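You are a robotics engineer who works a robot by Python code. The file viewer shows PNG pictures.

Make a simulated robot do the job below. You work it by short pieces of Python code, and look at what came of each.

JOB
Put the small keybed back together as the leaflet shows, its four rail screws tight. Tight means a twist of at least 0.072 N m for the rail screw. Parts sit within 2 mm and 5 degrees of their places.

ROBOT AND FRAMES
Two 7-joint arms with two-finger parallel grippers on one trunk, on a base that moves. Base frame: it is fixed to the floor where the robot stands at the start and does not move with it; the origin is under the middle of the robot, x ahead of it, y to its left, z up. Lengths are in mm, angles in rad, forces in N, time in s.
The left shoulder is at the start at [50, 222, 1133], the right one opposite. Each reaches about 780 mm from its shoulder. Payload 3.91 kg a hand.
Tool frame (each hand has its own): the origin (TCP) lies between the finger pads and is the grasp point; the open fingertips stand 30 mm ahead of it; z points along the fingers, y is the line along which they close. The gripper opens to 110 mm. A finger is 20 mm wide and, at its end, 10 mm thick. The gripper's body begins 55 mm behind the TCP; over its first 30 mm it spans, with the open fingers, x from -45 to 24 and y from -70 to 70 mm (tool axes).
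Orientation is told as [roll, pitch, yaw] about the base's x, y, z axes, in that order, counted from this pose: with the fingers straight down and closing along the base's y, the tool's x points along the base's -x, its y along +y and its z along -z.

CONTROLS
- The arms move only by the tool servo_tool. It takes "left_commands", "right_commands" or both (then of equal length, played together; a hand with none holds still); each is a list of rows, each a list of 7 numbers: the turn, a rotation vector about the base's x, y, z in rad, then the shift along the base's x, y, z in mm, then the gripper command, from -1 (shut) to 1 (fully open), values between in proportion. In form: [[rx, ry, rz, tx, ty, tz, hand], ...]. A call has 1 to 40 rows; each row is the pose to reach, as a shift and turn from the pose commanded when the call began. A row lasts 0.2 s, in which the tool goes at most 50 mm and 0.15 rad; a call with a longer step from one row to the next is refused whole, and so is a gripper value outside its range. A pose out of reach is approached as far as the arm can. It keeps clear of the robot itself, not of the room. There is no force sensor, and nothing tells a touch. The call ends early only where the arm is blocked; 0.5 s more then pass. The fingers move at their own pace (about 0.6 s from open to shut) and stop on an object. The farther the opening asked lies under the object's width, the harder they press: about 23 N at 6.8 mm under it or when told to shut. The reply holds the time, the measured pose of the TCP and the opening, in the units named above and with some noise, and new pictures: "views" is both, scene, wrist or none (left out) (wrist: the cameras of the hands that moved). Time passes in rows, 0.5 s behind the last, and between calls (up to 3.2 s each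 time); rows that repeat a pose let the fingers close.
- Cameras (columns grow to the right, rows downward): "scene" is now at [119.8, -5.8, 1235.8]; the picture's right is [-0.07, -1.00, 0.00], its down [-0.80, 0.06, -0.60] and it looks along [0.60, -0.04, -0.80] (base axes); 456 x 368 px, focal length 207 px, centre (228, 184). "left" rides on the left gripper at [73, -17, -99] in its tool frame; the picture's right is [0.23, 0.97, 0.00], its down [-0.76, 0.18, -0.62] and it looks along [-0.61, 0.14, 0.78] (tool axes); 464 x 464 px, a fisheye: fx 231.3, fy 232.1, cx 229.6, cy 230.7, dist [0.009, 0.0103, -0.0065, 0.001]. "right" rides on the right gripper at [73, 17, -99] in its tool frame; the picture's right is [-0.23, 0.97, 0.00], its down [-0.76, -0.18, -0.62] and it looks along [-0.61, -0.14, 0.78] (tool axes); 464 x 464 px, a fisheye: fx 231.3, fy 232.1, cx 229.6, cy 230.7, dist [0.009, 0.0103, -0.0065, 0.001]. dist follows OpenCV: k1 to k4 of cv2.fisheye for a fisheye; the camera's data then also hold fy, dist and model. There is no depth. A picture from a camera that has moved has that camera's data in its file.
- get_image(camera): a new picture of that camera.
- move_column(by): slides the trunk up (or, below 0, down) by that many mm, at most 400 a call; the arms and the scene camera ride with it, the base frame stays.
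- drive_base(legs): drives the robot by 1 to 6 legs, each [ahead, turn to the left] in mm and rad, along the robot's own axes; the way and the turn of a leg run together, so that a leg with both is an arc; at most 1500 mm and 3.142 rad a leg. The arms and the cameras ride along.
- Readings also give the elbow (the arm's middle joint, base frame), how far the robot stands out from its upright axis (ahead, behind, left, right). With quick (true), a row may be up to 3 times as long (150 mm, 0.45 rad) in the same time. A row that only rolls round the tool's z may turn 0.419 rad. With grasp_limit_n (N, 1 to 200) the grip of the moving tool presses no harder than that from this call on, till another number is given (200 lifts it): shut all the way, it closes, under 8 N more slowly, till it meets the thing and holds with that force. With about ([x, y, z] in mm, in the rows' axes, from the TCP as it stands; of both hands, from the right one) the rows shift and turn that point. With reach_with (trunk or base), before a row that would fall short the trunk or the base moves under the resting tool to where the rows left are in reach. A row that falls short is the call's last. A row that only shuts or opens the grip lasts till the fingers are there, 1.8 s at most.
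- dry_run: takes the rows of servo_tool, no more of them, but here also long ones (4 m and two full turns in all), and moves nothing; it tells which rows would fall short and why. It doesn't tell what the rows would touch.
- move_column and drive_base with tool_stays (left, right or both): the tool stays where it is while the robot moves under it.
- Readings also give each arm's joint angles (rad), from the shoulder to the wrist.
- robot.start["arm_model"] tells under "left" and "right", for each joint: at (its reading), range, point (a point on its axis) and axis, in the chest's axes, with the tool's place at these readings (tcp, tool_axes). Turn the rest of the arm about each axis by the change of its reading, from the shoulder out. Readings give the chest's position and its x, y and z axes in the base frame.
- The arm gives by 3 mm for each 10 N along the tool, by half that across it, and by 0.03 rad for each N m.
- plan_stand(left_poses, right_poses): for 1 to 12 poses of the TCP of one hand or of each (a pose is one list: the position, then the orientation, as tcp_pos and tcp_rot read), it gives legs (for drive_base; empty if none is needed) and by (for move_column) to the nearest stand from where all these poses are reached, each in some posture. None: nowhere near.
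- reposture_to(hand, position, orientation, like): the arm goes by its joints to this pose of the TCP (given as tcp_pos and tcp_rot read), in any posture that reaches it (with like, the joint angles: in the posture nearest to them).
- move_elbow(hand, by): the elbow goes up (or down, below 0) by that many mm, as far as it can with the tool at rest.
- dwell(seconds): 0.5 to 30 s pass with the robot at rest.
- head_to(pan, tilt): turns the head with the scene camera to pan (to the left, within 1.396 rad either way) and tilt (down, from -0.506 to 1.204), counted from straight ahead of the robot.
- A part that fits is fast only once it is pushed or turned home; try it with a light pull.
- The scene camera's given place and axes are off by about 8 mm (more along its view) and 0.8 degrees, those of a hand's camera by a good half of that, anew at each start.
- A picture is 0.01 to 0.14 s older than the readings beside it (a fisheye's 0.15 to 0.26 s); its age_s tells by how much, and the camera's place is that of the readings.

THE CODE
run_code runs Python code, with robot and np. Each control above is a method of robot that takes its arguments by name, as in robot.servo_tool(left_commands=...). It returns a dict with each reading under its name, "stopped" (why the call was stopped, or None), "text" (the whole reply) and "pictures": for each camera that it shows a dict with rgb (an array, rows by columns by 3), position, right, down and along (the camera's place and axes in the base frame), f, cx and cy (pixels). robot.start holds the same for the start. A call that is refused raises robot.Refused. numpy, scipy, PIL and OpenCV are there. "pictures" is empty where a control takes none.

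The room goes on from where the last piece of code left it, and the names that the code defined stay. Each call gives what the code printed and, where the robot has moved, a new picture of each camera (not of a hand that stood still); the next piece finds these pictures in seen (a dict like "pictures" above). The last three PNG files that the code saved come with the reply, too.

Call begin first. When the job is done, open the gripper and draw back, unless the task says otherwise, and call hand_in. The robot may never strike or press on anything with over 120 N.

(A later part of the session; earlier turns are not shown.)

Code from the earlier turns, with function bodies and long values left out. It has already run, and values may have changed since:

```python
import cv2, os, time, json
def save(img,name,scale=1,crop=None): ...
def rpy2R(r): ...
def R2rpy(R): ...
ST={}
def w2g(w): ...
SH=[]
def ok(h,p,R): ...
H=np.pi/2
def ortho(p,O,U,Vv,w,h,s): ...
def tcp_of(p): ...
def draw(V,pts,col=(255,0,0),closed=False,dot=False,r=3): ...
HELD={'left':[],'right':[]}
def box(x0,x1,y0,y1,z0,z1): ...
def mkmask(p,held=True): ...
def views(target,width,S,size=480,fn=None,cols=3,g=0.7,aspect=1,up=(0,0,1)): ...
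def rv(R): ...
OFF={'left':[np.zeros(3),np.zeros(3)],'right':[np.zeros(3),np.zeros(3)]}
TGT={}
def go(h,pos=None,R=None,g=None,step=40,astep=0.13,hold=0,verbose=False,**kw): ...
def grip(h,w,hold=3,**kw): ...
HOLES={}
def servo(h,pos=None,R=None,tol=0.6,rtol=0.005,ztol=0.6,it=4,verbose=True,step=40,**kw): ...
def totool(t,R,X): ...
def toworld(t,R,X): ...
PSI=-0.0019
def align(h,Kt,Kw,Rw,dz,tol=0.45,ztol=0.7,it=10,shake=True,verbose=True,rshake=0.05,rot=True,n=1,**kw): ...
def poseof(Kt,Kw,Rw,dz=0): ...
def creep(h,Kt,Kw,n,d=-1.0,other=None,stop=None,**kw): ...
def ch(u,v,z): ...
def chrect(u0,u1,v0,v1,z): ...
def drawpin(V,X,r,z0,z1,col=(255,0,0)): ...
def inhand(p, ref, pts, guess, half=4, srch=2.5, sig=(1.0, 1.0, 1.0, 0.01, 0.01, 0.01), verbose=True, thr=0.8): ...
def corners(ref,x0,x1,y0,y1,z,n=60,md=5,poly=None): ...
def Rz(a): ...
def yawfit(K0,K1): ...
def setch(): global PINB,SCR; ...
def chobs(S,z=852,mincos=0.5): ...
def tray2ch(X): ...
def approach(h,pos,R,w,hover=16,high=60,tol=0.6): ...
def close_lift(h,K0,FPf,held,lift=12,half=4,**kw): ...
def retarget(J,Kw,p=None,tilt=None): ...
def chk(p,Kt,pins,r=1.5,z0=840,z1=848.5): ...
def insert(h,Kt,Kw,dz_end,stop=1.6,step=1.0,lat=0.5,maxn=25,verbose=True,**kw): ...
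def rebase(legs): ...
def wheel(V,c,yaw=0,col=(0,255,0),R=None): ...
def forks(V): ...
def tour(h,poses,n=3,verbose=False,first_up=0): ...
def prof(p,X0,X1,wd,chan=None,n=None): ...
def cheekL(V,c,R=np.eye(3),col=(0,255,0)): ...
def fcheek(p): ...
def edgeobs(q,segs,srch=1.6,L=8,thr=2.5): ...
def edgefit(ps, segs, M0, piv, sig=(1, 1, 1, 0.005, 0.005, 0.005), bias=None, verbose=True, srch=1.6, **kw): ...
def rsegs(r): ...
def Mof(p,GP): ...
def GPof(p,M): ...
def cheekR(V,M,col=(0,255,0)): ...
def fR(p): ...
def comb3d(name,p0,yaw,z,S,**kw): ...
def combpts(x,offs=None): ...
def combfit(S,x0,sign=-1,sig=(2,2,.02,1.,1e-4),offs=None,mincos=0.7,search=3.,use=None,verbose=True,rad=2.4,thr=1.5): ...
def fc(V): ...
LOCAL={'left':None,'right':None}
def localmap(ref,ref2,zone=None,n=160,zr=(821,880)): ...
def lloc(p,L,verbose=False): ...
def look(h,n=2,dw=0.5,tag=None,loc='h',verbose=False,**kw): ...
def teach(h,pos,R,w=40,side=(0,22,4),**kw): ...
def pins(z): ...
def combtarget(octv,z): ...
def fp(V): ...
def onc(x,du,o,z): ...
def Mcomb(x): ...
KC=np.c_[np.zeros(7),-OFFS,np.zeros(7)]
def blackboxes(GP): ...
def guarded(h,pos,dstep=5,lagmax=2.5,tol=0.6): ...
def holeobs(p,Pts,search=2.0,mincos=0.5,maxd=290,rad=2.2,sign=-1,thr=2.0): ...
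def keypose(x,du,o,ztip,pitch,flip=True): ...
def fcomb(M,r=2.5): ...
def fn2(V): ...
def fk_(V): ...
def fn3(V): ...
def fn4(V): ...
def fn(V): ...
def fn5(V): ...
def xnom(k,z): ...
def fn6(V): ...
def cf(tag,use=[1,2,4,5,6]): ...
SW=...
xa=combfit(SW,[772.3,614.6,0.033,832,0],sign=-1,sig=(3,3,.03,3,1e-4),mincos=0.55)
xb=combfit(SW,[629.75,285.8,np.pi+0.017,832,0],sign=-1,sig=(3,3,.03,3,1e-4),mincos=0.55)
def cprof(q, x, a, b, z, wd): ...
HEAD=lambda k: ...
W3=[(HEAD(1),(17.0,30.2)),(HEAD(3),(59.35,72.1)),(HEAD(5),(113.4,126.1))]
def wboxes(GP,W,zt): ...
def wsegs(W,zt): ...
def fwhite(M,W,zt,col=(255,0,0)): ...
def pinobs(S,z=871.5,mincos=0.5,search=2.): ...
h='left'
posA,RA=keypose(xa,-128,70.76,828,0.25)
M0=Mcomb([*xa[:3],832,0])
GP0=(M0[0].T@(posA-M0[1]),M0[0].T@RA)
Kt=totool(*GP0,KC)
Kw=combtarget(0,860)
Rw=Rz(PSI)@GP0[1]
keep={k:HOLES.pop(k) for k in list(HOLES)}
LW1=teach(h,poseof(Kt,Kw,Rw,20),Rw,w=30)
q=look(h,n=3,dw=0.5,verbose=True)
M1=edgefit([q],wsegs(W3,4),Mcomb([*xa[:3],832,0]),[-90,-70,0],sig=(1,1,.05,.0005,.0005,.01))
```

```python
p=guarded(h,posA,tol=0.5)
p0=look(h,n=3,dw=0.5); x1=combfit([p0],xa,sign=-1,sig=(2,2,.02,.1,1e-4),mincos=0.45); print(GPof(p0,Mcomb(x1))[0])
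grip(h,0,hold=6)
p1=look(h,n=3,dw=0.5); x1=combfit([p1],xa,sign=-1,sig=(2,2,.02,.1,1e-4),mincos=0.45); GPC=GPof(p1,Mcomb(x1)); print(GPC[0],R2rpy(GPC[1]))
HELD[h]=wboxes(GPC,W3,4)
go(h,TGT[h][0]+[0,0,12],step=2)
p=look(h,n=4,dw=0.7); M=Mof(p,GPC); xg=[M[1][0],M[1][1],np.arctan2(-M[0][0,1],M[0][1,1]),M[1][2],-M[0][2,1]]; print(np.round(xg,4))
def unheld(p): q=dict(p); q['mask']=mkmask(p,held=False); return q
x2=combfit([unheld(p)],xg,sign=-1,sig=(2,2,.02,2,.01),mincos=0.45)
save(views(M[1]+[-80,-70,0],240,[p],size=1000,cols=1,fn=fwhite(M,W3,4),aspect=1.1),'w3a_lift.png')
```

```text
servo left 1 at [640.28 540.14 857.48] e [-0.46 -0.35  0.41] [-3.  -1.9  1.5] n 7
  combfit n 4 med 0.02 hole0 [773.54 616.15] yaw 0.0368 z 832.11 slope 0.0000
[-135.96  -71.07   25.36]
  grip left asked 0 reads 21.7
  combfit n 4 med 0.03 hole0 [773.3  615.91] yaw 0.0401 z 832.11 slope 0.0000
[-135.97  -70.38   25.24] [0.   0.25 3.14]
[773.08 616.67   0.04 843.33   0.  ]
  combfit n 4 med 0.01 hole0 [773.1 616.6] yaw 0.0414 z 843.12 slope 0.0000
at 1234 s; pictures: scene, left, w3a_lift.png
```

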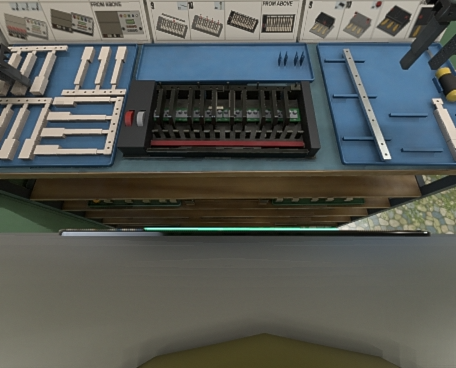

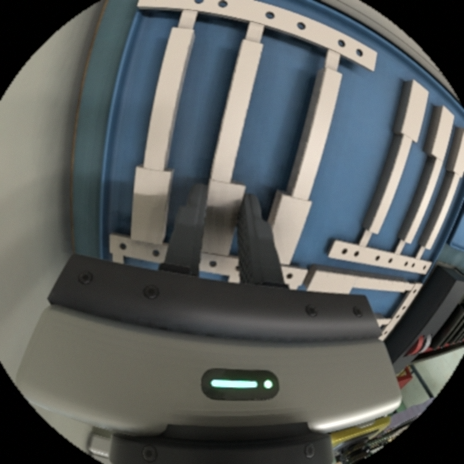

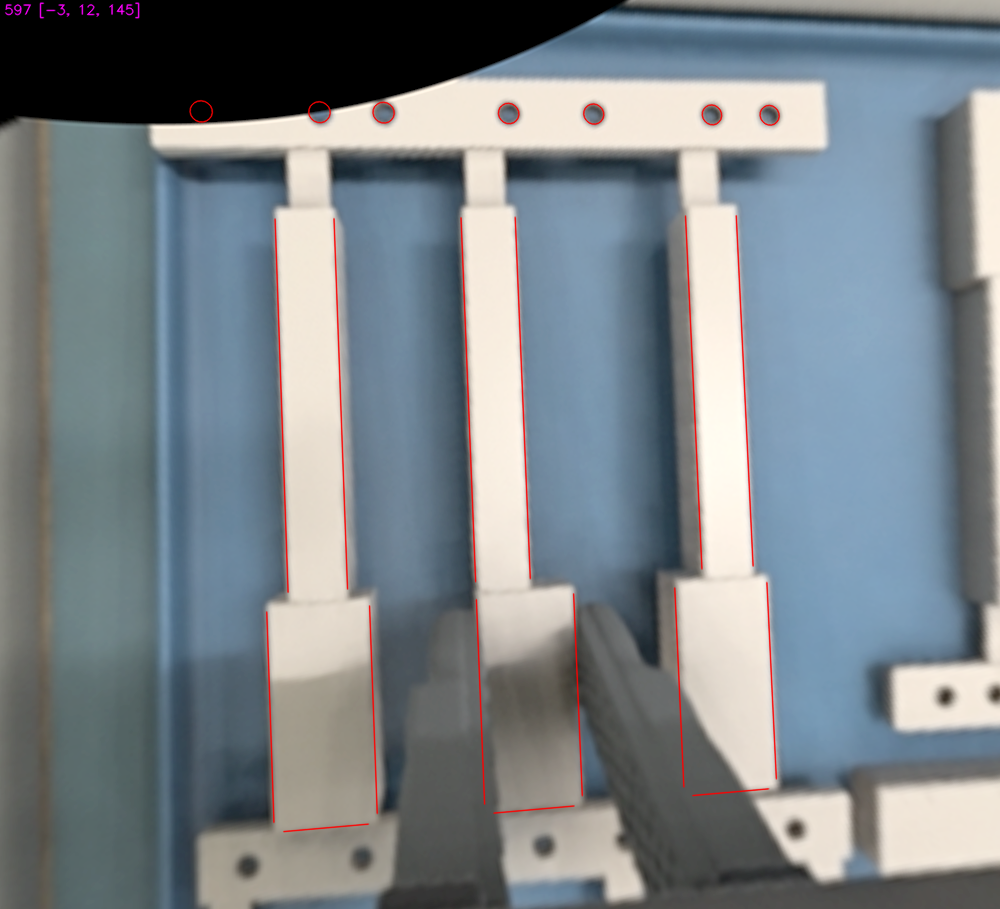

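```python
Kt=totool(*GPC,KC); Kw=combtarget(0,860)+[0.35,-0.5,0]; Rw=Rz(PSI)@GPC[1]
go(h,TGT[h][0]+[0,0,70],step=12)
go(h,poseof(Kt,Kw,Rw,55),Rw,step=25,hold=1)
LOCAL[h]=LW1
go(h,poseof(Kt,Kw,Rw,27),Rw,step=8)
KC2=np.vstack([KC[[0,4]],[[-140,-23.6,4],[-140,-117.9,4]]])   # two pin holes and two heads
Kt=totool(*GPC,KC2); Kw=KC2@Rz(PSI).T+combtarget(0,860)[0]+[0.35,-0.5,0]
p=align(h,Kt,Kw,Rw,27,tol=0.55,ztol=0.9,it=12)
p=look(h,n=4,dw=0.5); M=Mof(p,GPC); print(pinobs([unheld(p)]).round(2))
def fpin(V,d=(0.35,-0.5,0),z0=856):
    for X in pins(871.5)+d: drawpin(V,X,2,z0,871.5,(0,255,0))
save(views(ch(-70,96,880),260,[p],size=1100,cols=1,fn=lambda V:(fpin(V),fwhite(M,W3,4)(V)),aspect=1.15),'w3a_hover2.png')
```

```text
align 0 mean [-0.79  0.71 -0.22] lat 1.25 latr 0.19 zspread 0.50 er [-0.1 -3.5  2.2] n (None, 61, 0.13)
  align 1 mean [-0.61 -0.29  0.84] lat 0.83 latr 0.21 zspread 0.32 er [-0.  -2.3  2.3] n (None, 61, 0.14)
  align 2 mean [ 0.41 -0.13 -0.56] lat 0.61 latr 0.20 zspread 0.31 er [-0.3 -2.1  2.2] n (None, 59, 0.18)
  align 3 mean [0.48 0.8  0.33] lat 1.10 latr 0.20 zspread 0.46 er [-0.6 -3.   2.2] n (None, 63, 0.17)
  align 4 mean [ 0.48 -0.29  0.22] lat 0.76 latr 0.20 zspread 0.42 er [-0.2 -2.9  2.3] n (None, 63, 0.17)
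  align 5 mean [ 0.16 -0.02  0.33] lat 0.36 latr 0.22 zspread 0.28 er [ 0.1 -2.   2.4] n (None, 62, 0.17)
[[604.     3.     0.14   0.02]]
at 1249 s; pictures: scene, left, w3a_hover2.png
```

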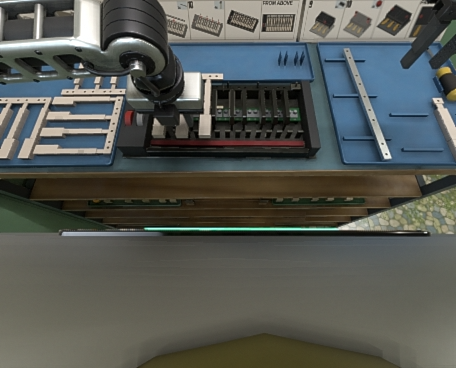

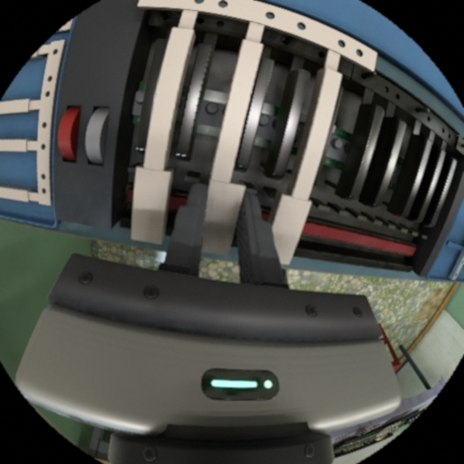

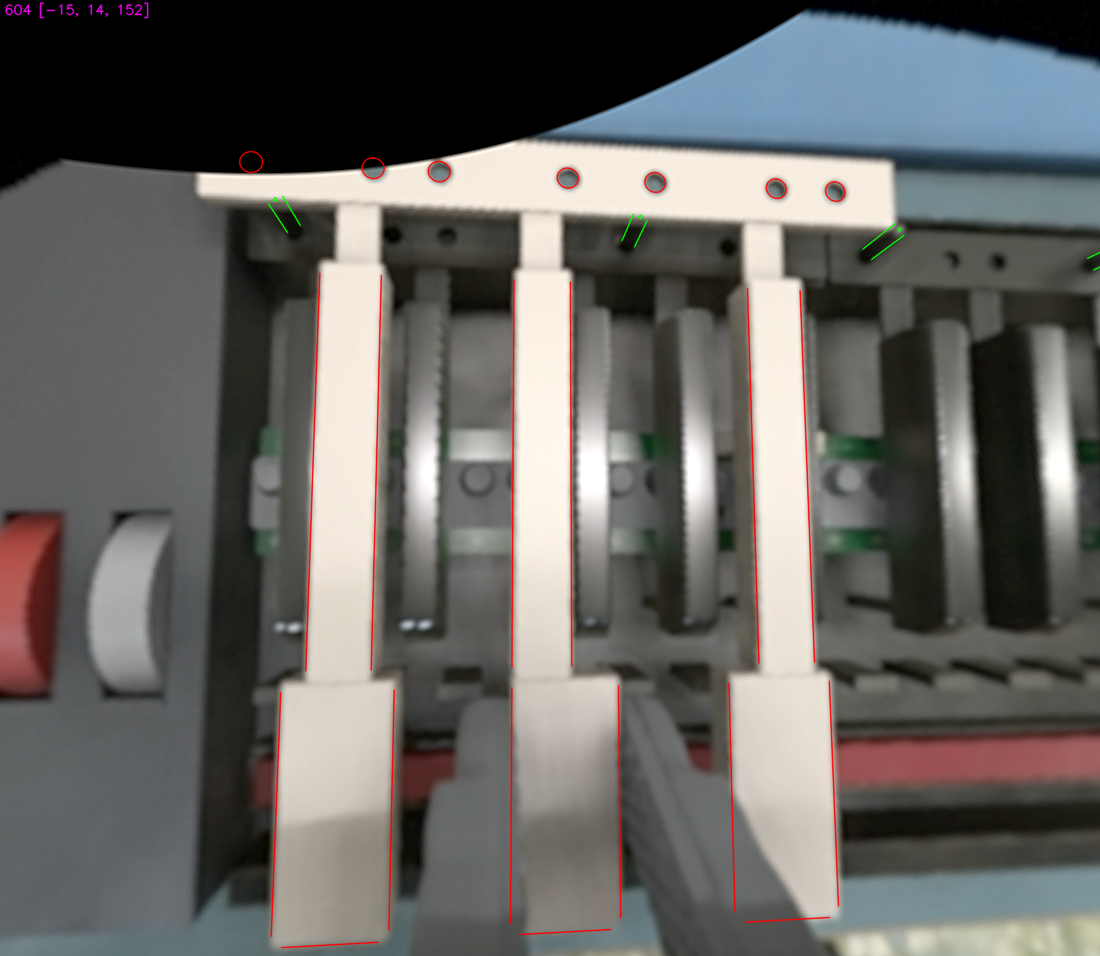

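```python
def slip(p,GP,use=None):
    M=Mof(p,GP); P_=KC@M[0].T+M[1]; o=holeobs(unheld(p),P_,search=3,mincos=0.45,rad=2.4,sign=-1,thr=1.5)
    d=np.array([(b-P_[i])[:2] for i,b in o if use is None or i in use])
    return (np.median(d,0).round(2),len(d)) if len(d) else (np.array([np.nan]*2),0)
def insert2(h,Kt,Kw,GP,dz_end,stop=1.4,step=1.0,lat=0.5,maxn=30,use=None,slipmax=0.8,ermax=0.008,rows=None):
    p=look(h,n=1,dw=0.5); s0=slip(p,GP,use)[0]; er0=rv(tcp_of(p)[1]@TGT[h][1].T)
    for i in range(maxn):
        go(h,TGT[h][0]+[0,0,-step]); p=look(h,n=1,dw=0.5); t,R=tcp_of(p); e=toworld(t,R,Kt)-Kw; lag=t[2]-TGT[h][0][2]; m=e.mean(0) if rows is None else e[rows].mean(0)
        s,n=slip(p,GP,use); er=rv(R@TGT[h][1].T)
        print('  ins',m,'lat %.2f'%np.linalg.norm(e[:,:2],axis=1).max(),'lag %.2f'%lag,'er',(er*1000).round(1),'slip',s-s0,n,p.get('nloc'))
        if m[2]<dz_end+0.5: print('  reached'); break
        if lag>stop or np.abs(s-s0).max()>slipmax or np.abs(er-er0).max()>ermax: print('  resistance'); break
        OFF[h][0][:2]-=np.clip(np.where(np.abs(m[:2])>lat,0.6*m[:2],0),-0.6,0.6)
    p['e']=e; return p
p=insert2(h,Kt,Kw,GPC,9,use=[3,5,6])
M=Mof(p,GPC)
save(views(ch(-20,96,870),230,[p],size=1300,cols=1,fn=lambda V:(fpin(V),fwhite(M,W3,4)(V)),aspect=2.5),'w3a_ins1.png')
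```

```text
ins [ 0.19 -0.07 26.21] lat 0.38 lag 0.05 er [ 0.  -2.4  2.1] slip [0. 0.] 3 (None, 60, 0.17)
  ins [ 0.16 -0.02 25.01] lat 0.34 lag -0.14 er [-0.2 -2.3  2.3] slip [-0.01 -0.02] 3 (None, 61, 0.14)
  ins [ 0.17 -0.05 25.06] lat 0.36 lag 0.90 er [-0.2 -2.5  2.2] slip [-0.01 -0.01] 3 (None, 63, 0.14)
  ins [ 0.16 -0.04 23.89] lat 0.35 lag 0.70 er [-0.1 -2.8  2.2] slip [ 0.   -0.01] 3 (None, 61, 0.11)
  ins [ 0.24 -0.07 22.21] lat 0.42 lag 0.08 er [-0.4 -2.1  2.2] slip [-0.01 -0.04] 3 (None, 60, 0.1)
  ins [ 0.19 -0.15 21.04] lat 0.44 lag -0.12 er [-0.3 -2.4  2.2] slip [-0.03 -0.04] 3 (None, 60, 0.1)
  ins [ 0.19 -1.22 20.91] lat 1.39 lag 0.73 er [-0.2 -2.8  2. ] slip [-0.04 -0.03] 3 (None, 58, 0.11)
  ins [-0.76  0.01 19.5 ] lat 0.91 lag 0.33 er [-0.2 -2.5  2.3] slip [ 0.03 -0.03] 3 (None, 57, 0.09)
  ins [ 0.19 -0.   18.3 ] lat 0.35 lag 0.11 er [-0.3 -2.9  2.2] slip [ 0.01 -0.02] 3 (None, 57, 0.1)
  ins [ 0.17  1.02 17.14] lat 1.21 lag 0.02 er [-0.6 -1.9  2.3] slip [ 0.04 -0.04] 3 (None, 60, 0.1)
  ins [ 0.09 -0.09 15.94] lat 0.30 lag -0.20 er [-0.6 -2.2  2. ] slip [ 0.06 -0.08] 3 (None, 58, 0.12)
  ins [ 0.11  0.07 14.75] lat 0.31 lag -0.35 er [-0.5 -1.7  2.4] slip [ 0.07 -0.11] 3 (None, 56, 0.13)
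  ins [ 0.13  0.01 14.85] lat 0.30 lag 0.70 er [-0.5 -2.4  2.3] slip [ 0.06 -0.12] 3 (None, 55, 0.13)
  ins [ 0.09  0.03 13.62] lat 0.27 lag 0.49 er [-0.7 -2.1  2.4] slip [ 0.07 -0.13] 3 (None, 57, 0.13)
  ins [ 0.2  -0.37 12.1 ] lat 0.72 lag -0.09 er [-0.8 -3.1  3.4] slip [ 0.07 -0.14] 3 (None, 57, 0.15)
  ins [ 0.22 -0.3  10.95] lat 0.63 lag -0.31 er [-0.6 -4.2  2.9] slip [ 0.07 -0.13] 3 (None, 60, 0.15)
  ins [ 0.23 -0.32  9.75] lat 0.61 lag -0.48 er [-0.5 -3.6  2.5] slip [ 0.05 -0.13] 3 (None, 58, 0.16)
  ins [ 0.26 -0.29  8.53] lat 0.61 lag -0.63 er [-1.  -2.7  2.4] slip [ 0.07 -0.14] 3 (None, 56, 0.16)
  reached
at 1267 s; pictures: scene, left, w3a_ins1.png
```

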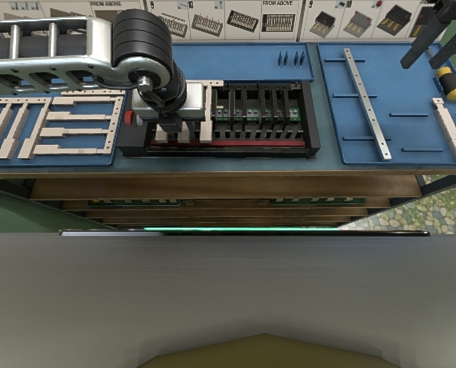

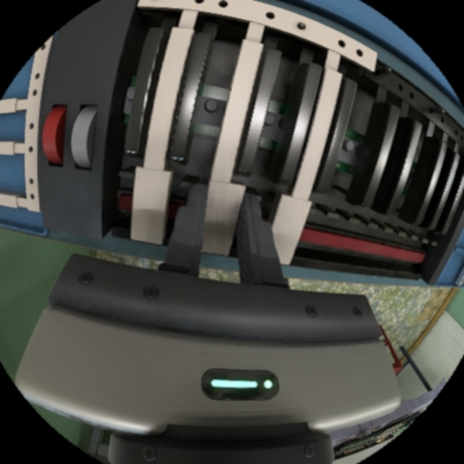

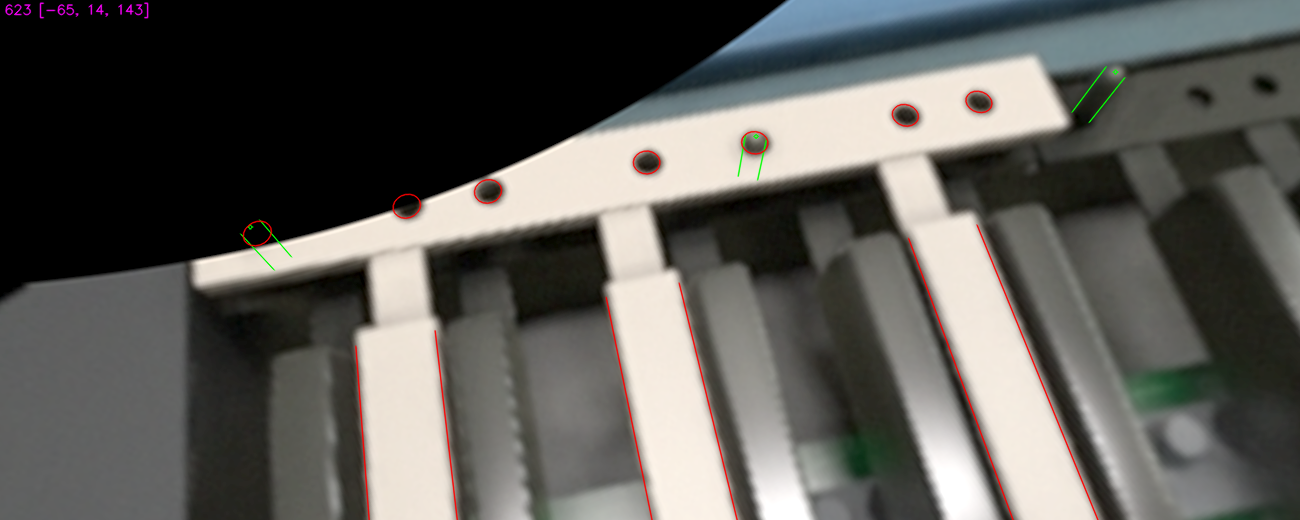

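```python
p=insert2(h,Kt,Kw,GPC,-0.3,use=[3,5,6],lat=0.6,stop=1.2)
M=Mof(p,GPC); print(p['e'].round(2))
save(views(ch(-70,96,862),260,[p],size=1100,cols=1,fn=lambda V:(fpin(V,z0=860),fwhite(M,W3,4)(V)),aspect=1.15),'w3a_ins2.png')
```

```text
ins [ 0.25 -0.29  8.56] lat 0.60 lag 0.40 er [-1.  -2.7  2.4] slip [-0.01 -0.01] 3 (None, 57, 0.15)
  ins [ 0.25 -0.27  6.94] lat 0.59 lag -0.26 er [-1.1 -3.3  2.5] slip [ 0.   -0.02] 3 (None, 55, 0.16)
  ins [ 0.27 -0.29  5.78] lat 0.62 lag -0.41 er [-0.9 -3.   2.6] slip [ 0.01 -0.03] 3 (None, 54, 0.13)
  ins [ 0.28 -0.29  4.62] lat 0.62 lag -0.55 er [-0.7 -2.7  2.4] slip [ 0.01 -0.04] 3 (None, 53, 0.16)
  ins [ 0.13 -0.61  4.57] lat 1.20 lag 0.32 er [ 0.6 -3.7  6.7] slip [ 0.01 -0.02] 3 (None, 55, 0.18)
  ins [ 0.16 -0.54  3.53] lat 1.04 lag 0.28 er [-0.2 -3.7  5.5] slip [ 0.02 -0.01] 3 (None, 53, 0.15)
  ins [ 0.22 -0.22  2.36] lat 0.38 lag 0.05 er [ 0.5 -4.6  0.8] slip [0.03 0.01] 3 (None, 53, 0.16)
  ins [ 0.17 -0.2   1.22] lat 0.33 lag 0.01 er [ 1.1 -3.  -0.7] slip [0.03 0.04] 3 (None, 54, 0.18)
  ins [ 0.26 -0.44  0.52] lat 0.77 lag 0.15 er [ 0.6 -5.6  2.9] slip [0.04 0.07] 3 (None, 53, 0.21)
  ins [ 0.25 -0.44  0.51] lat 0.74 lag 1.13 er [ 0.7 -5.6  2.6] slip [0.05 0.08] 3 (None, 54, 0.18)
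  ins [ 0.26 -0.44  0.51] lat 0.73 lag 2.13 er [ 0.5 -5.7  2.4] slip [0.07 0.12] 3 (None, 53, 0.2)
  resistance
[[ 0.13 -0.28  0.95]
 [ 0.35 -0.28  0.9 ]
 [ 0.16 -0.61  0.13]
 [ 0.39 -0.61  0.08]]
at 1278 s; pictures: scene, left, w3a_ins2.png
```

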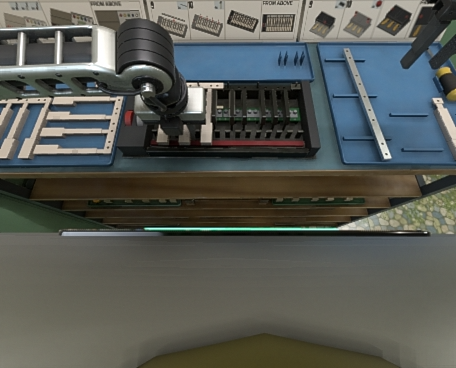

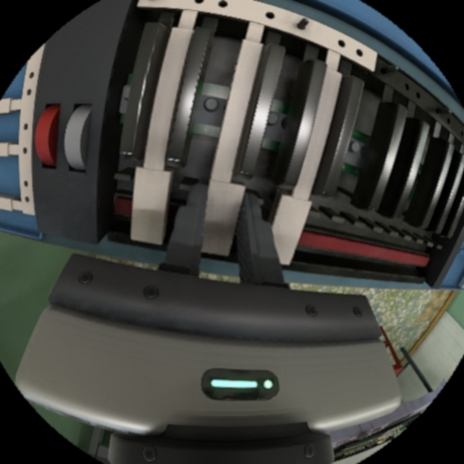

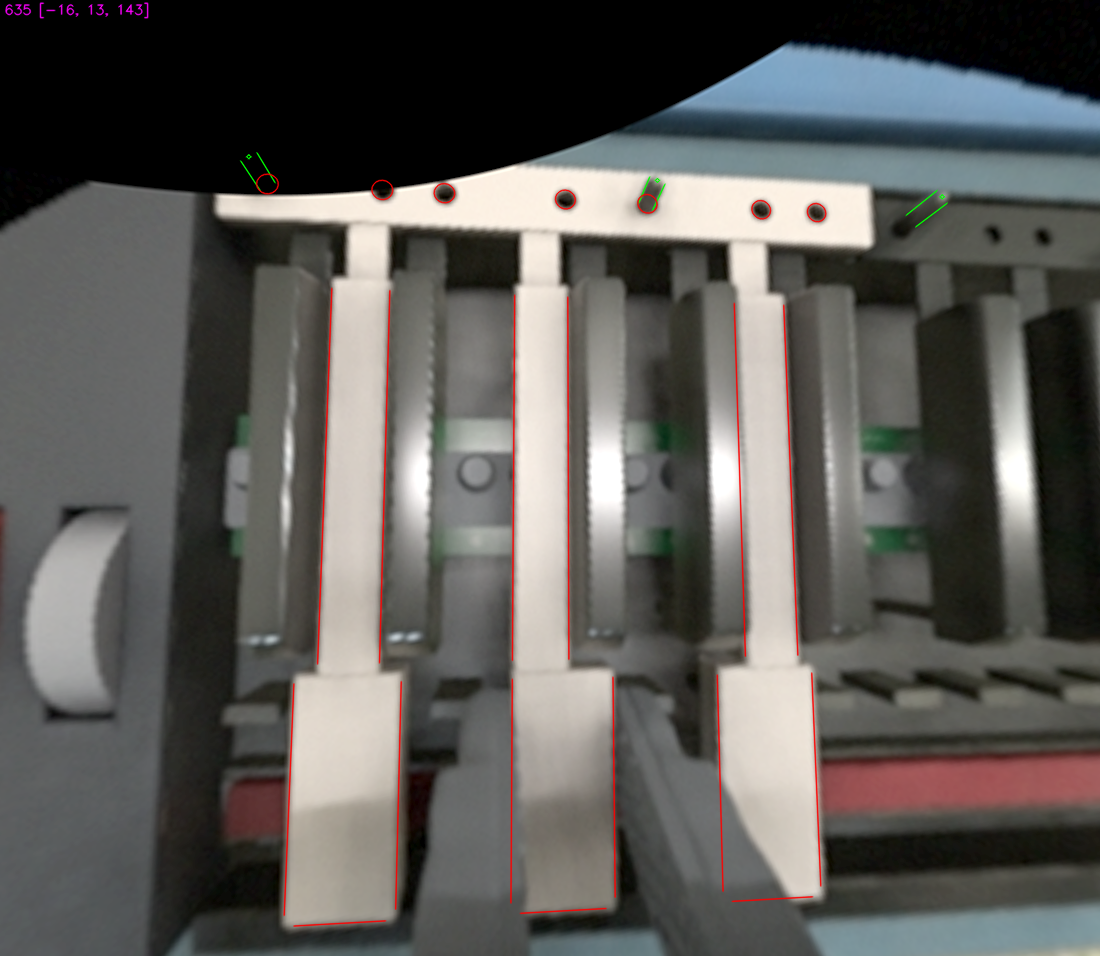

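```python
go(h,TGT[h][0]+[0,0,2],step=1)
def wf(tag,xn,W,zt,d=(0.35,-0.5),use=[1,2,3,5,6],n=3):
    q=look(h,n=n,dw=0.5); u=unheld(q); x0=np.array(xn,float); x0[:2]+=d
    x=combfit([u],x0,sign=-1,sig=(2,2,.02,.05,1e-4),use=use,search=2,verbose=False,mincos=0.45)
    M=edgefit([u],wsegs(W,zt),Mcomb(x),[-90,-70,0],sig=(.01,1,.01,.0001,.0001,.01),verbose=False)
    hd=M[0]@[-140,-70.8,0]+M[1]-onc(x0,-140,70.8,x0[3])
    print(tag,'hand',(tcp_of(q)[0]-TGT[h][0]).round(2),'hole0',(x-x0)[:2].round(2),'yaw %.4f'%(x[2]-x0[2]),'heads dy %.2f'%hd[1],'edge yaw %.4f'%(np.arctan2(M[0][1,0],M[0][0,0])-x0[2]),'w',ST[h+'_width'],q['nloc']); return q
xn=xnom(0,860)
wf('held',xn,W3,4)
grip(h,21.3,hold=6); wf('eased',xn,W3,4)
grip(h,25,hold=6); wf('open',xn,W3,4); HELD[h]=[]
grip(h,30,hold=4)
go(h,TGT[h][0]+[0,0,20],step=3); q=wf('lifted',xn,W3,4)
save(views(ch(-70,96,862),260,[q],size=1100,cols=1,fn=lambda V:(fpin(V,z0=860),fwhite(Mcomb(np.array(xn)+[.35,-.5,0,0,0]),W3,4)(V)),aspect=1.15),'w3a_rel.png')
```

```text
held hand [ 0.09 -0.33  0.21] hole0 [ 0.44 -0.61] yaw -0.0001 heads dy -0.16 edge yaw -0.0006 w 21.7 (None, 50, 0.17)
  grip left asked 21.3 reads 22.7
eased hand [ 0.58 -0.49  0.33] hole0 [ 0.13 -0.53] yaw 0.0002 heads dy -0.25 edge yaw -0.0004 w 22.7 (None, 52, 0.2)
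  grip left asked 25 reads 24.9
open hand [ 0.57 -0.5   0.33] hole0 [ 0.1  -0.53] yaw 0.0004 heads dy -0.23 edge yaw -0.0007 w 24.9 (None, 52, 0.18)
  grip left asked 30 reads 30.0
lifted hand [ 0.15  0.61 -0.36] hole0 [-0.01 -0.37] yaw 0.0006 heads dy -0.23 edge yaw -0.0013 w 30.0 (None, 75, 0.1)
at 1287 s; pictures: scene, left, w3a_rel.png
```

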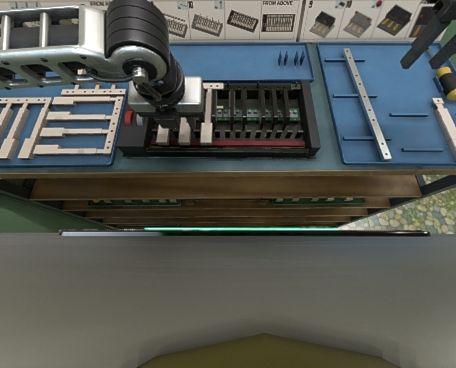

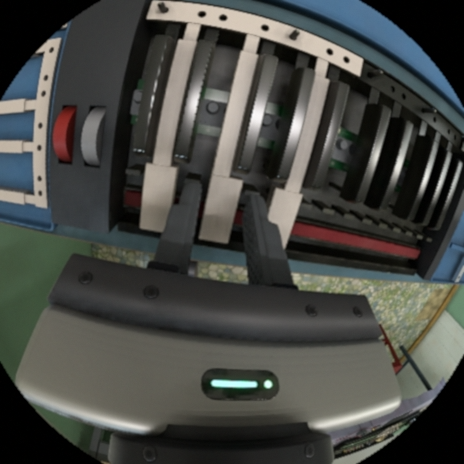

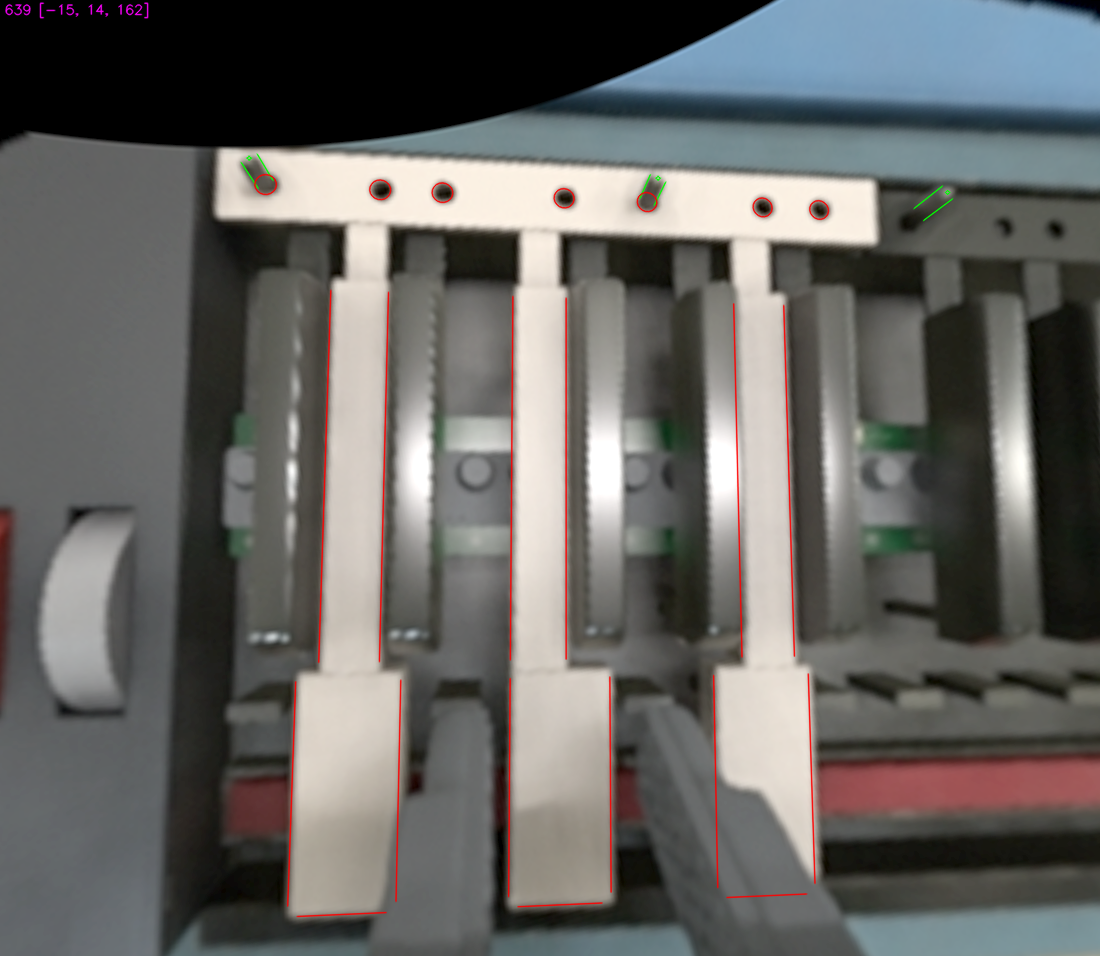

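```python
LOCAL[h]=None; go(h,TGT[h][0]+[0,0,70],step=15)
posB,RB=keypose(xb,-85,65.7,827,0.0); print(posB,R2rpy(RB))
xp=np.array([784,436,0.0,832,0]); posP,RP=keypose(xp,-85,65.7,827,0.0); print(posP,R2rpy(RP))
go(h,[600,330,985],[0,0,np.pi],g=w2g(24))
print(ok(h,posP,RP),ok(h,posP+[0,0,60],RP))
go(h,[600,340,985],[0,0,H]); go(h,[600,345,985],[0,0,0.02])
print(ok(h,posB,RB),ok(h,posB+[0,0,60],RB))
```

```text
[713.57 352.83 857.  ] [0.   0.   0.02]
[699.  370.3 857. ] [0.   0.   3.14]
(True, 'every row is in reach') (True, 'every row is in reach')
(False, 'left hand would fall short: row 1 (row 1: joint 7 at its end (1 is at the shoulder); short by 17.0 mm and 0.0 rad; another posture of the arm reaches the last pose; with reach_with the robot looks for a place from which the rows are in reach)') (False, 'left hand would fall short: row 1 (row 1: joint 7 at its end (1 is at the shoulder); short by 5.0 mm and 0.0 rad; another posture of the arm reaches the last pose; with reach_with the robot looks for a place from which the rows are in reach)')
at 1296 s; pictures: scene, left
```

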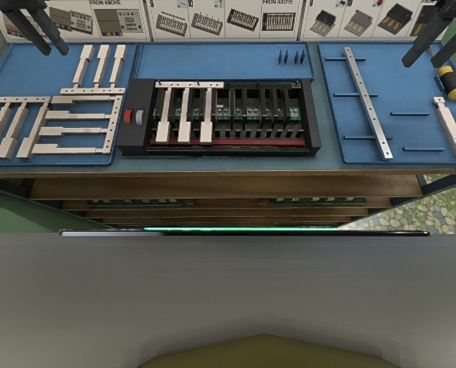

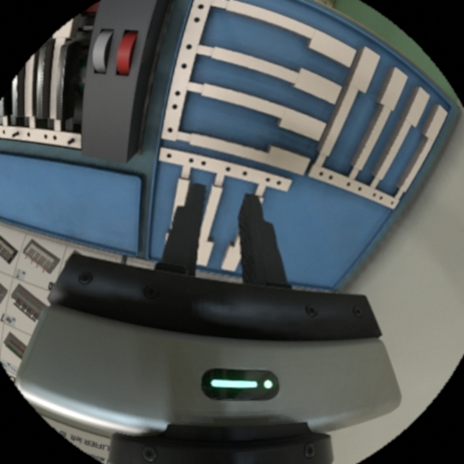

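```python
for du in(-75,-85,-95):
  for pt in(-0.06,-0.1,-0.15,-0.2):
    a=keypose(xb,du,65.7,827,pt); r1=ok(h,*a)[0] and ok(h,a[0]+[0,0,50],a[1])[0]
    print(du,pt,'pick',r1,end=' | ')
  print()
go(h,[600,340,985],[0,0,H]); go(h,[600,330,985],[0,0,np.pi])
xp=np.array([781,436,0.0,832,0])
for du in(-75,-85,-95):
  for pt in(-0.06,-0.1,-0.15,-0.2):
    a=keypose(xp,du,65.7,827,pt); r1=ok(h,*a)[0] and ok(h,a[0]+[0,0,50],a[1])[0]
    print(du,pt,'put',r1,end=' | ')
  print()
```

```text
-75 -0.06 pick True | -75 -0.1 pick True | -75 -0.15 pick True | -75 -0.2 pick True | 
-85 -0.06 pick True | -85 -0.1 pick True | -85 -0.15 pick True | -85 -0.2 pick True | 
-95 -0.06 pick False | -95 -0.1 pick True | -95 -0.15 pick True | -95 -0.2 pick True | 
-75 -0.06 put True | -75 -0.1 put False | -75 -0.15 put False | -75 -0.2 put False | 
-85 -0.06 put True | -85 -0.1 put True | -85 -0.15 put False | -85 -0.2 put False | 
-95 -0.06 put True | -95 -0.1 put True | -95 -0.15 put True | -95 -0.2 put False |
at 1301 s; pictures: scene, left
```

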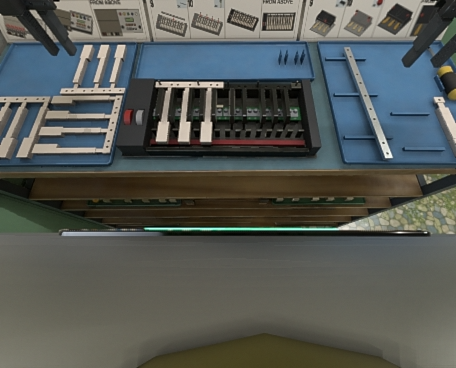

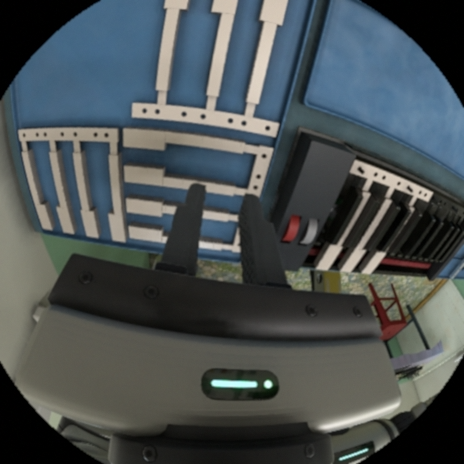

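```python
posB,RB=keypose(xb,-88,65.7,827.3,-0.1); posP,RP=keypose(xp,-88,65.7,827.3,-0.1); print(ok(h,posP,RP))
go(h,[600,340,985],[0,0,H]); go(h,[600,345,985],RB,g=w2g(23)); go(h,posB+[0,0,65],RB,step=25)
p=servo(h,posB+[0,0,22],RB,step=12)
q=look(h,n=3,dw=0.5,verbose=True)
x1=combfit([q],xb,sign=-1,sig=(2,2,.02,.1,1e-4),mincos=0.5)
save(views(onc(xb,-70,70,836),240,[q],size=900,cols=1,fn=fwhite(Mcomb(x1),W3,4),aspect=1.1),'w3b_hover.png')
```

```text
(True, 'every row is in reach')
  servo left 0 at [713.22 352.5  879.1 ] e [-0.35 -0.33 -0.05] [-1.9 -1.3  1.1] n 9
  hloc n 9 res [0.17 0.11 0.06 0.13 0.14 0.17 0.12 0.14 0.05] d [ 0.17 -0.74 -0.47] [ 0.03 -0.66  0.07]
  combfit n 7 med 0.06 hole0 [629.77 285.75] yaw 3.1592 z 831.94 slope 0.0000
at 1311 s; pictures: scene, left, w3b_hover.png
```

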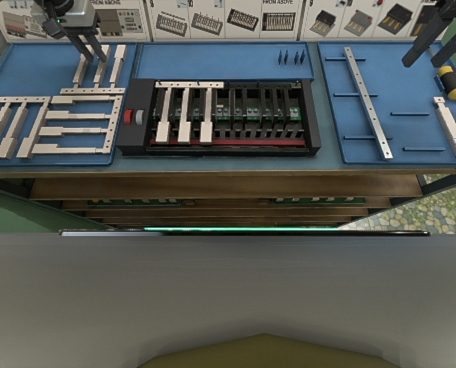

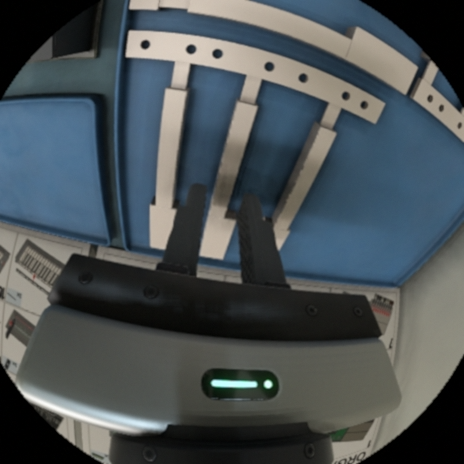

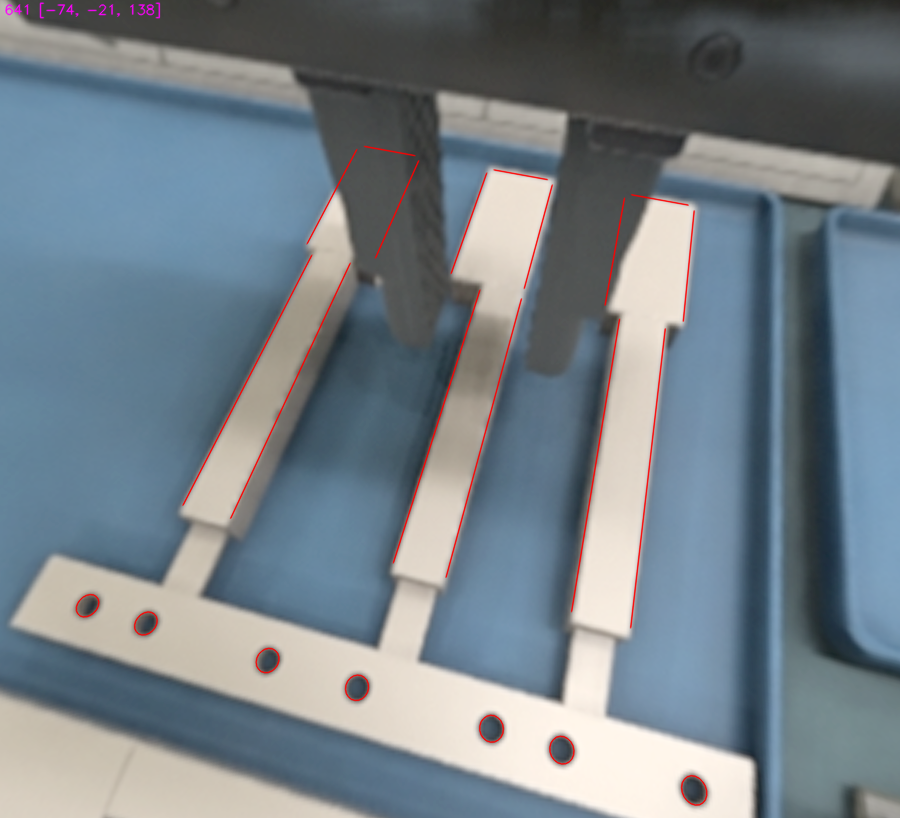

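```python
p=guarded(h,posB,tol=0.6)
HOLES.pop('w3b')
grip(h,0,hold=6)
p1=look(h,n=3,dw=0.5); x1=combfit([p1],xb,sign=-1,sig=(2,2,.02,.1,1e-4),mincos=0.45); GPC=GPof(p1,Mcomb(x1)); print(GPC[0],R2rpy(GPC[1]))
HELD[h]=wboxes(GPC,W3,4)
go(h,TGT[h][0]+[0,0,12],step=2)
p=look(h,n=2,dw=0.6); print('slip',slip(p,GPC))
assert np.abs(slip(p,GPC)[0]).max()<1
go(h,TGT[h][0]+[0,0,60],step=10)
go(h,[600,400,935],step=20)
Kt=totool(*GPC,KC); Kw=combpts(xp); Rw=Rz(xp[2])@GPC[1]
go(h,None,Rz(H)@TGT[h][1],astep=0.08); go(h,None,Rw,astep=0.08)
go(h,poseof(Kt,Kw,Rw,70),Rw,step=20); go(h,poseof(Kt,Kw,Rw,20),Rw,step=10)
p=look(h,n=2,dw=0.6); print('slip',slip(p,GPC),(toworld(*tcp_of(p),Kt)-Kw).round(1)[[0,6]])
```

```text
servo left 0 at [713.2  352.27 856.88] e [-0.37 -0.56 -0.27] [-2.1 -1.   0.3] n 7
  grip left asked 0 reads 11.5
  combfit n 7 med 0.19 hole0 [629.97 286.4 ] yaw 3.1589 z 832.05 slope 0.0000
[-84.58 -65.15  25.72] [-0.   -0.1  -3.14]
slip (array([-0.  , -0.04]), 7)
slip (array([ 0.04, -0.03]), 7) [[ 0.9 -0.4 19.7]
 [ 0.6 -0.4 20. ]]
at 1335 s; pictures: scene, left
```

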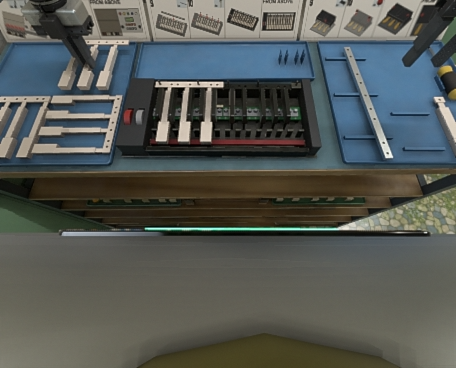

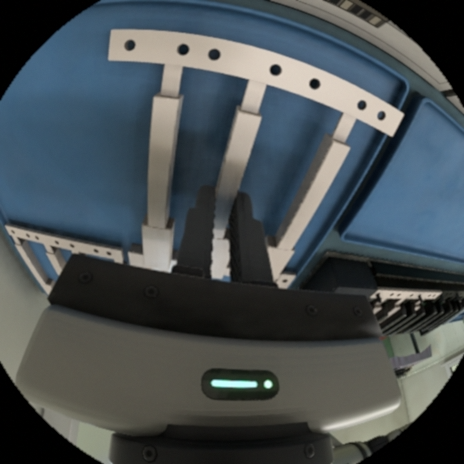

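```python
p=guarded(h,poseof(Kt,Kw,Rw,0.3),tol=1.0)
grip(h,11.5,hold=5); grip(h,23,hold=4); HELD[h]=[]
go(h,TGT[h][0]+[0,0,25],step=4); q=look(h,n=3,dw=0.6); xb2=combfit([q],xp,sign=-1,sig=(2,2,.02,.1,1e-4),mincos=0.5)
go(h,TGT[h][0]+[0,0,60],step=15)
posA,RA=keypose(xb2,-128,70.76,828,0.25); M0=Mcomb([*xb2[:3],832,0]); GP0=(M0[0].T@(posA-M0[1]),M0[0].T@RA); print(posA,ok(h,posA,RA),GP0[0])
Kt=totool(*GP0,KC); Kw=combtarget(1,860); Rw=Rz(PSI)@GP0[1]
go(h,[540,200,990],Rw)
keep={k:HOLES.pop(k) for k in list(HOLES)}; HOLES['w4b']=keep['w4b']
LW2=teach(h,poseof(Kt,Kw,Rw,20),Rw,w=30)
HOLES.update(keep)
q=LW2['ref']; o=pinobs([q,SH[-2]]); print(o.round(2)); D2=np.r_[np.median(o[:,2:],0),0]
save(views(ch(-70,-60,865),280,[q],size=1100,cols=1,fn=lambda V:(fpin(V,D2),fwhite(Mcomb(np.array(xnom(1,860))+np.r_[D2[:2],0,0,0]),W3,4)(V)),aspect=1.25),'w3b_teach.png')
```

```text
servo left 2 at [696.14 370.89 857.76] e [-0.28  0.04 -0.26] [-2.  -0.1 -2.1] n 0
  grip left asked 11.5 reads 12.3
  grip left asked 23 reads 23.1
  combfit n 7 med 0.15 hole0 [781.26 435.93] yaw -0.0020 z 831.92 slope -0.0000
[645.69 365.44 857.07] (True, 'every row is in reach') [-135.42  -70.76   25.07]
  local map 160 z [829.77 851.31 858.02 872.16 875.73]
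[[651.     3.     0.42  -0.02]
 [651.     4.     0.5   -0.41]
 [650.     3.     0.55  -0.34]
 [650.     4.     0.69  -0.71]]
at 1355 s; pictures: scene, left, w3b_teach.png
```

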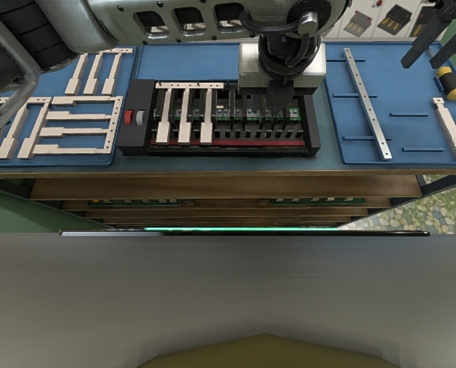

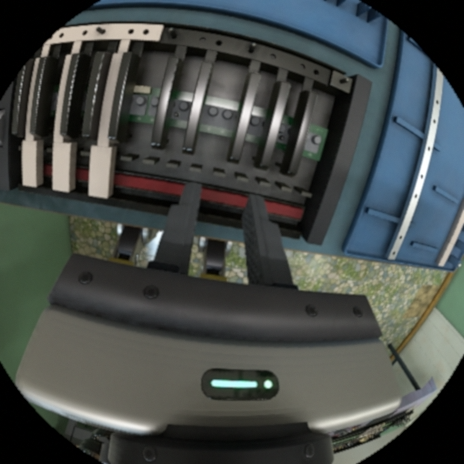

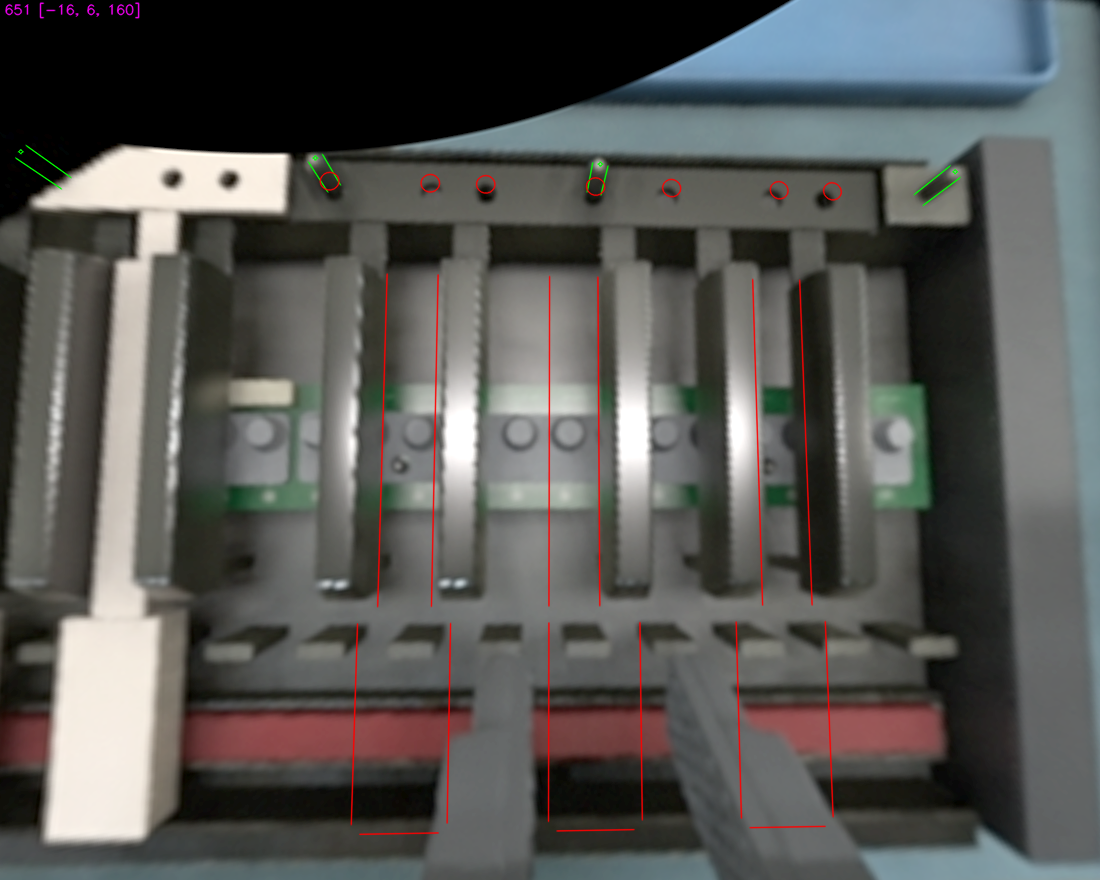

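```python
q=LW2['ref']; P_=combtarget(0,860); print([(i,(b-P_[i])[:2].round(2)) for i,b in holeobs(q,P_,mincos=0.4,rad=2.4)])
P_=combtarget(1,856); print([(i,(b-P_[i])[:2].round(2)) for i,b in holeobs(q,P_,mincos=0.4,rad=2.4,thr=1)])
go(h,[540,200,990],[0,0.25,np.pi]); go(h,posA+[0,0,80],RA,g=w2g(31))
p=servo(h,posA+[0,0,24],RA,step=12)
q=look(h,n=3,dw=0.5,verbose=True)
x1=combfit([q],xb2,sign=-1,sig=(2,2,.02,.1,1e-4),mincos=0.5); assert np.abs(x1-xb2)[:2].max()<1.5
posA,RA=keypose(x1,-128,70.6,828,0.25)
p=guarded(h,posA,tol=0.5)
p0=look(h,n=3,dw=0.5); x1=combfit([p0],x1,sign=-1,sig=(2,2,.02,.1,1e-4),mincos=0.45); print(GPof(p0,Mcomb(x1))[0])
grip(h,0,hold=6)
p1=look(h,n=3,dw=0.5); x1=combfit([p1],x1,sign=-1,sig=(2,2,.02,.1,1e-4),mincos=0.45); GPC=GPof(p1,Mcomb(x1)); print(GPC[0],R2rpy(GPC[1]))
HELD[h]=wboxes(GPC,W3,4)
go(h,TGT[h][0]+[0,0,12],step=2)
p=look(h,n=4,dw=0.7); M=Mof(p,GPC); print('slip',slip(p,GPC))
M1=edgefit([p],wsegs(W3,4),M,[0,-70,0],sig=(.01,.3,.01,.0001,.0001,.01))
save(views(M[1]+[-80,-70,0],240,[p],size=900,cols=1,fn=fwhite(M,W3,4),aspect=1.1),'w3b_lift.png')
```

```text
[(6, array([ 0.33, -0.74]))]
[(0, array([-0.02, -0.29])), (1, array([1.37, 0.33])), (2, array([-0.08, -0.33])), (3, array([-0.36, -0.29])), (4, array([ 1.31, -0.74])), (5, array([ 1.07, -0.83])), (6, array([-0.11,  0.03]))]
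  servo left 0 at [645.49 365.23 881.6 ] e [-0.2  -0.2   0.53] [-3.6 -4.4 -2.4] n 5
  hloc n 5 res [0.17 0.05 0.08 0.06 0.06] d [-0.08  0.    0.18] [-0.03 -0.04 -0.1 ]
  combfit n 7 med 0.04 hole0 [781.84 435.6 ] yaw -0.0021 z 831.94 slope -0.0000
  servo left 2 at [646.53 364.94 857.12] e [ 0.25 -0.34  0.05] [-4.3 -4.5 -1. ] n 3
  combfit n 4 med 0.03 hole0 [781.66 435.86] yaw -0.0004 z 831.95 slope -0.0000
[-135.11  -70.97   25.18]
  grip left asked 0 reads 21.2
  combfit n 4 med 0.08 hole0 [781.7  435.32] yaw -0.0008 z 831.93 slope -0.0000
[-134.98  -70.47   25.09] [0.   0.25 3.14]
slip (array([-0.1 ,  0.03]), 4)
  edgefit n 73 med 0.11 shift [-0.   -0.11  0.  ] rot [-0.   0.  -0.3]
at 1373 s; pictures: scene, left, w3b_lift.png
```

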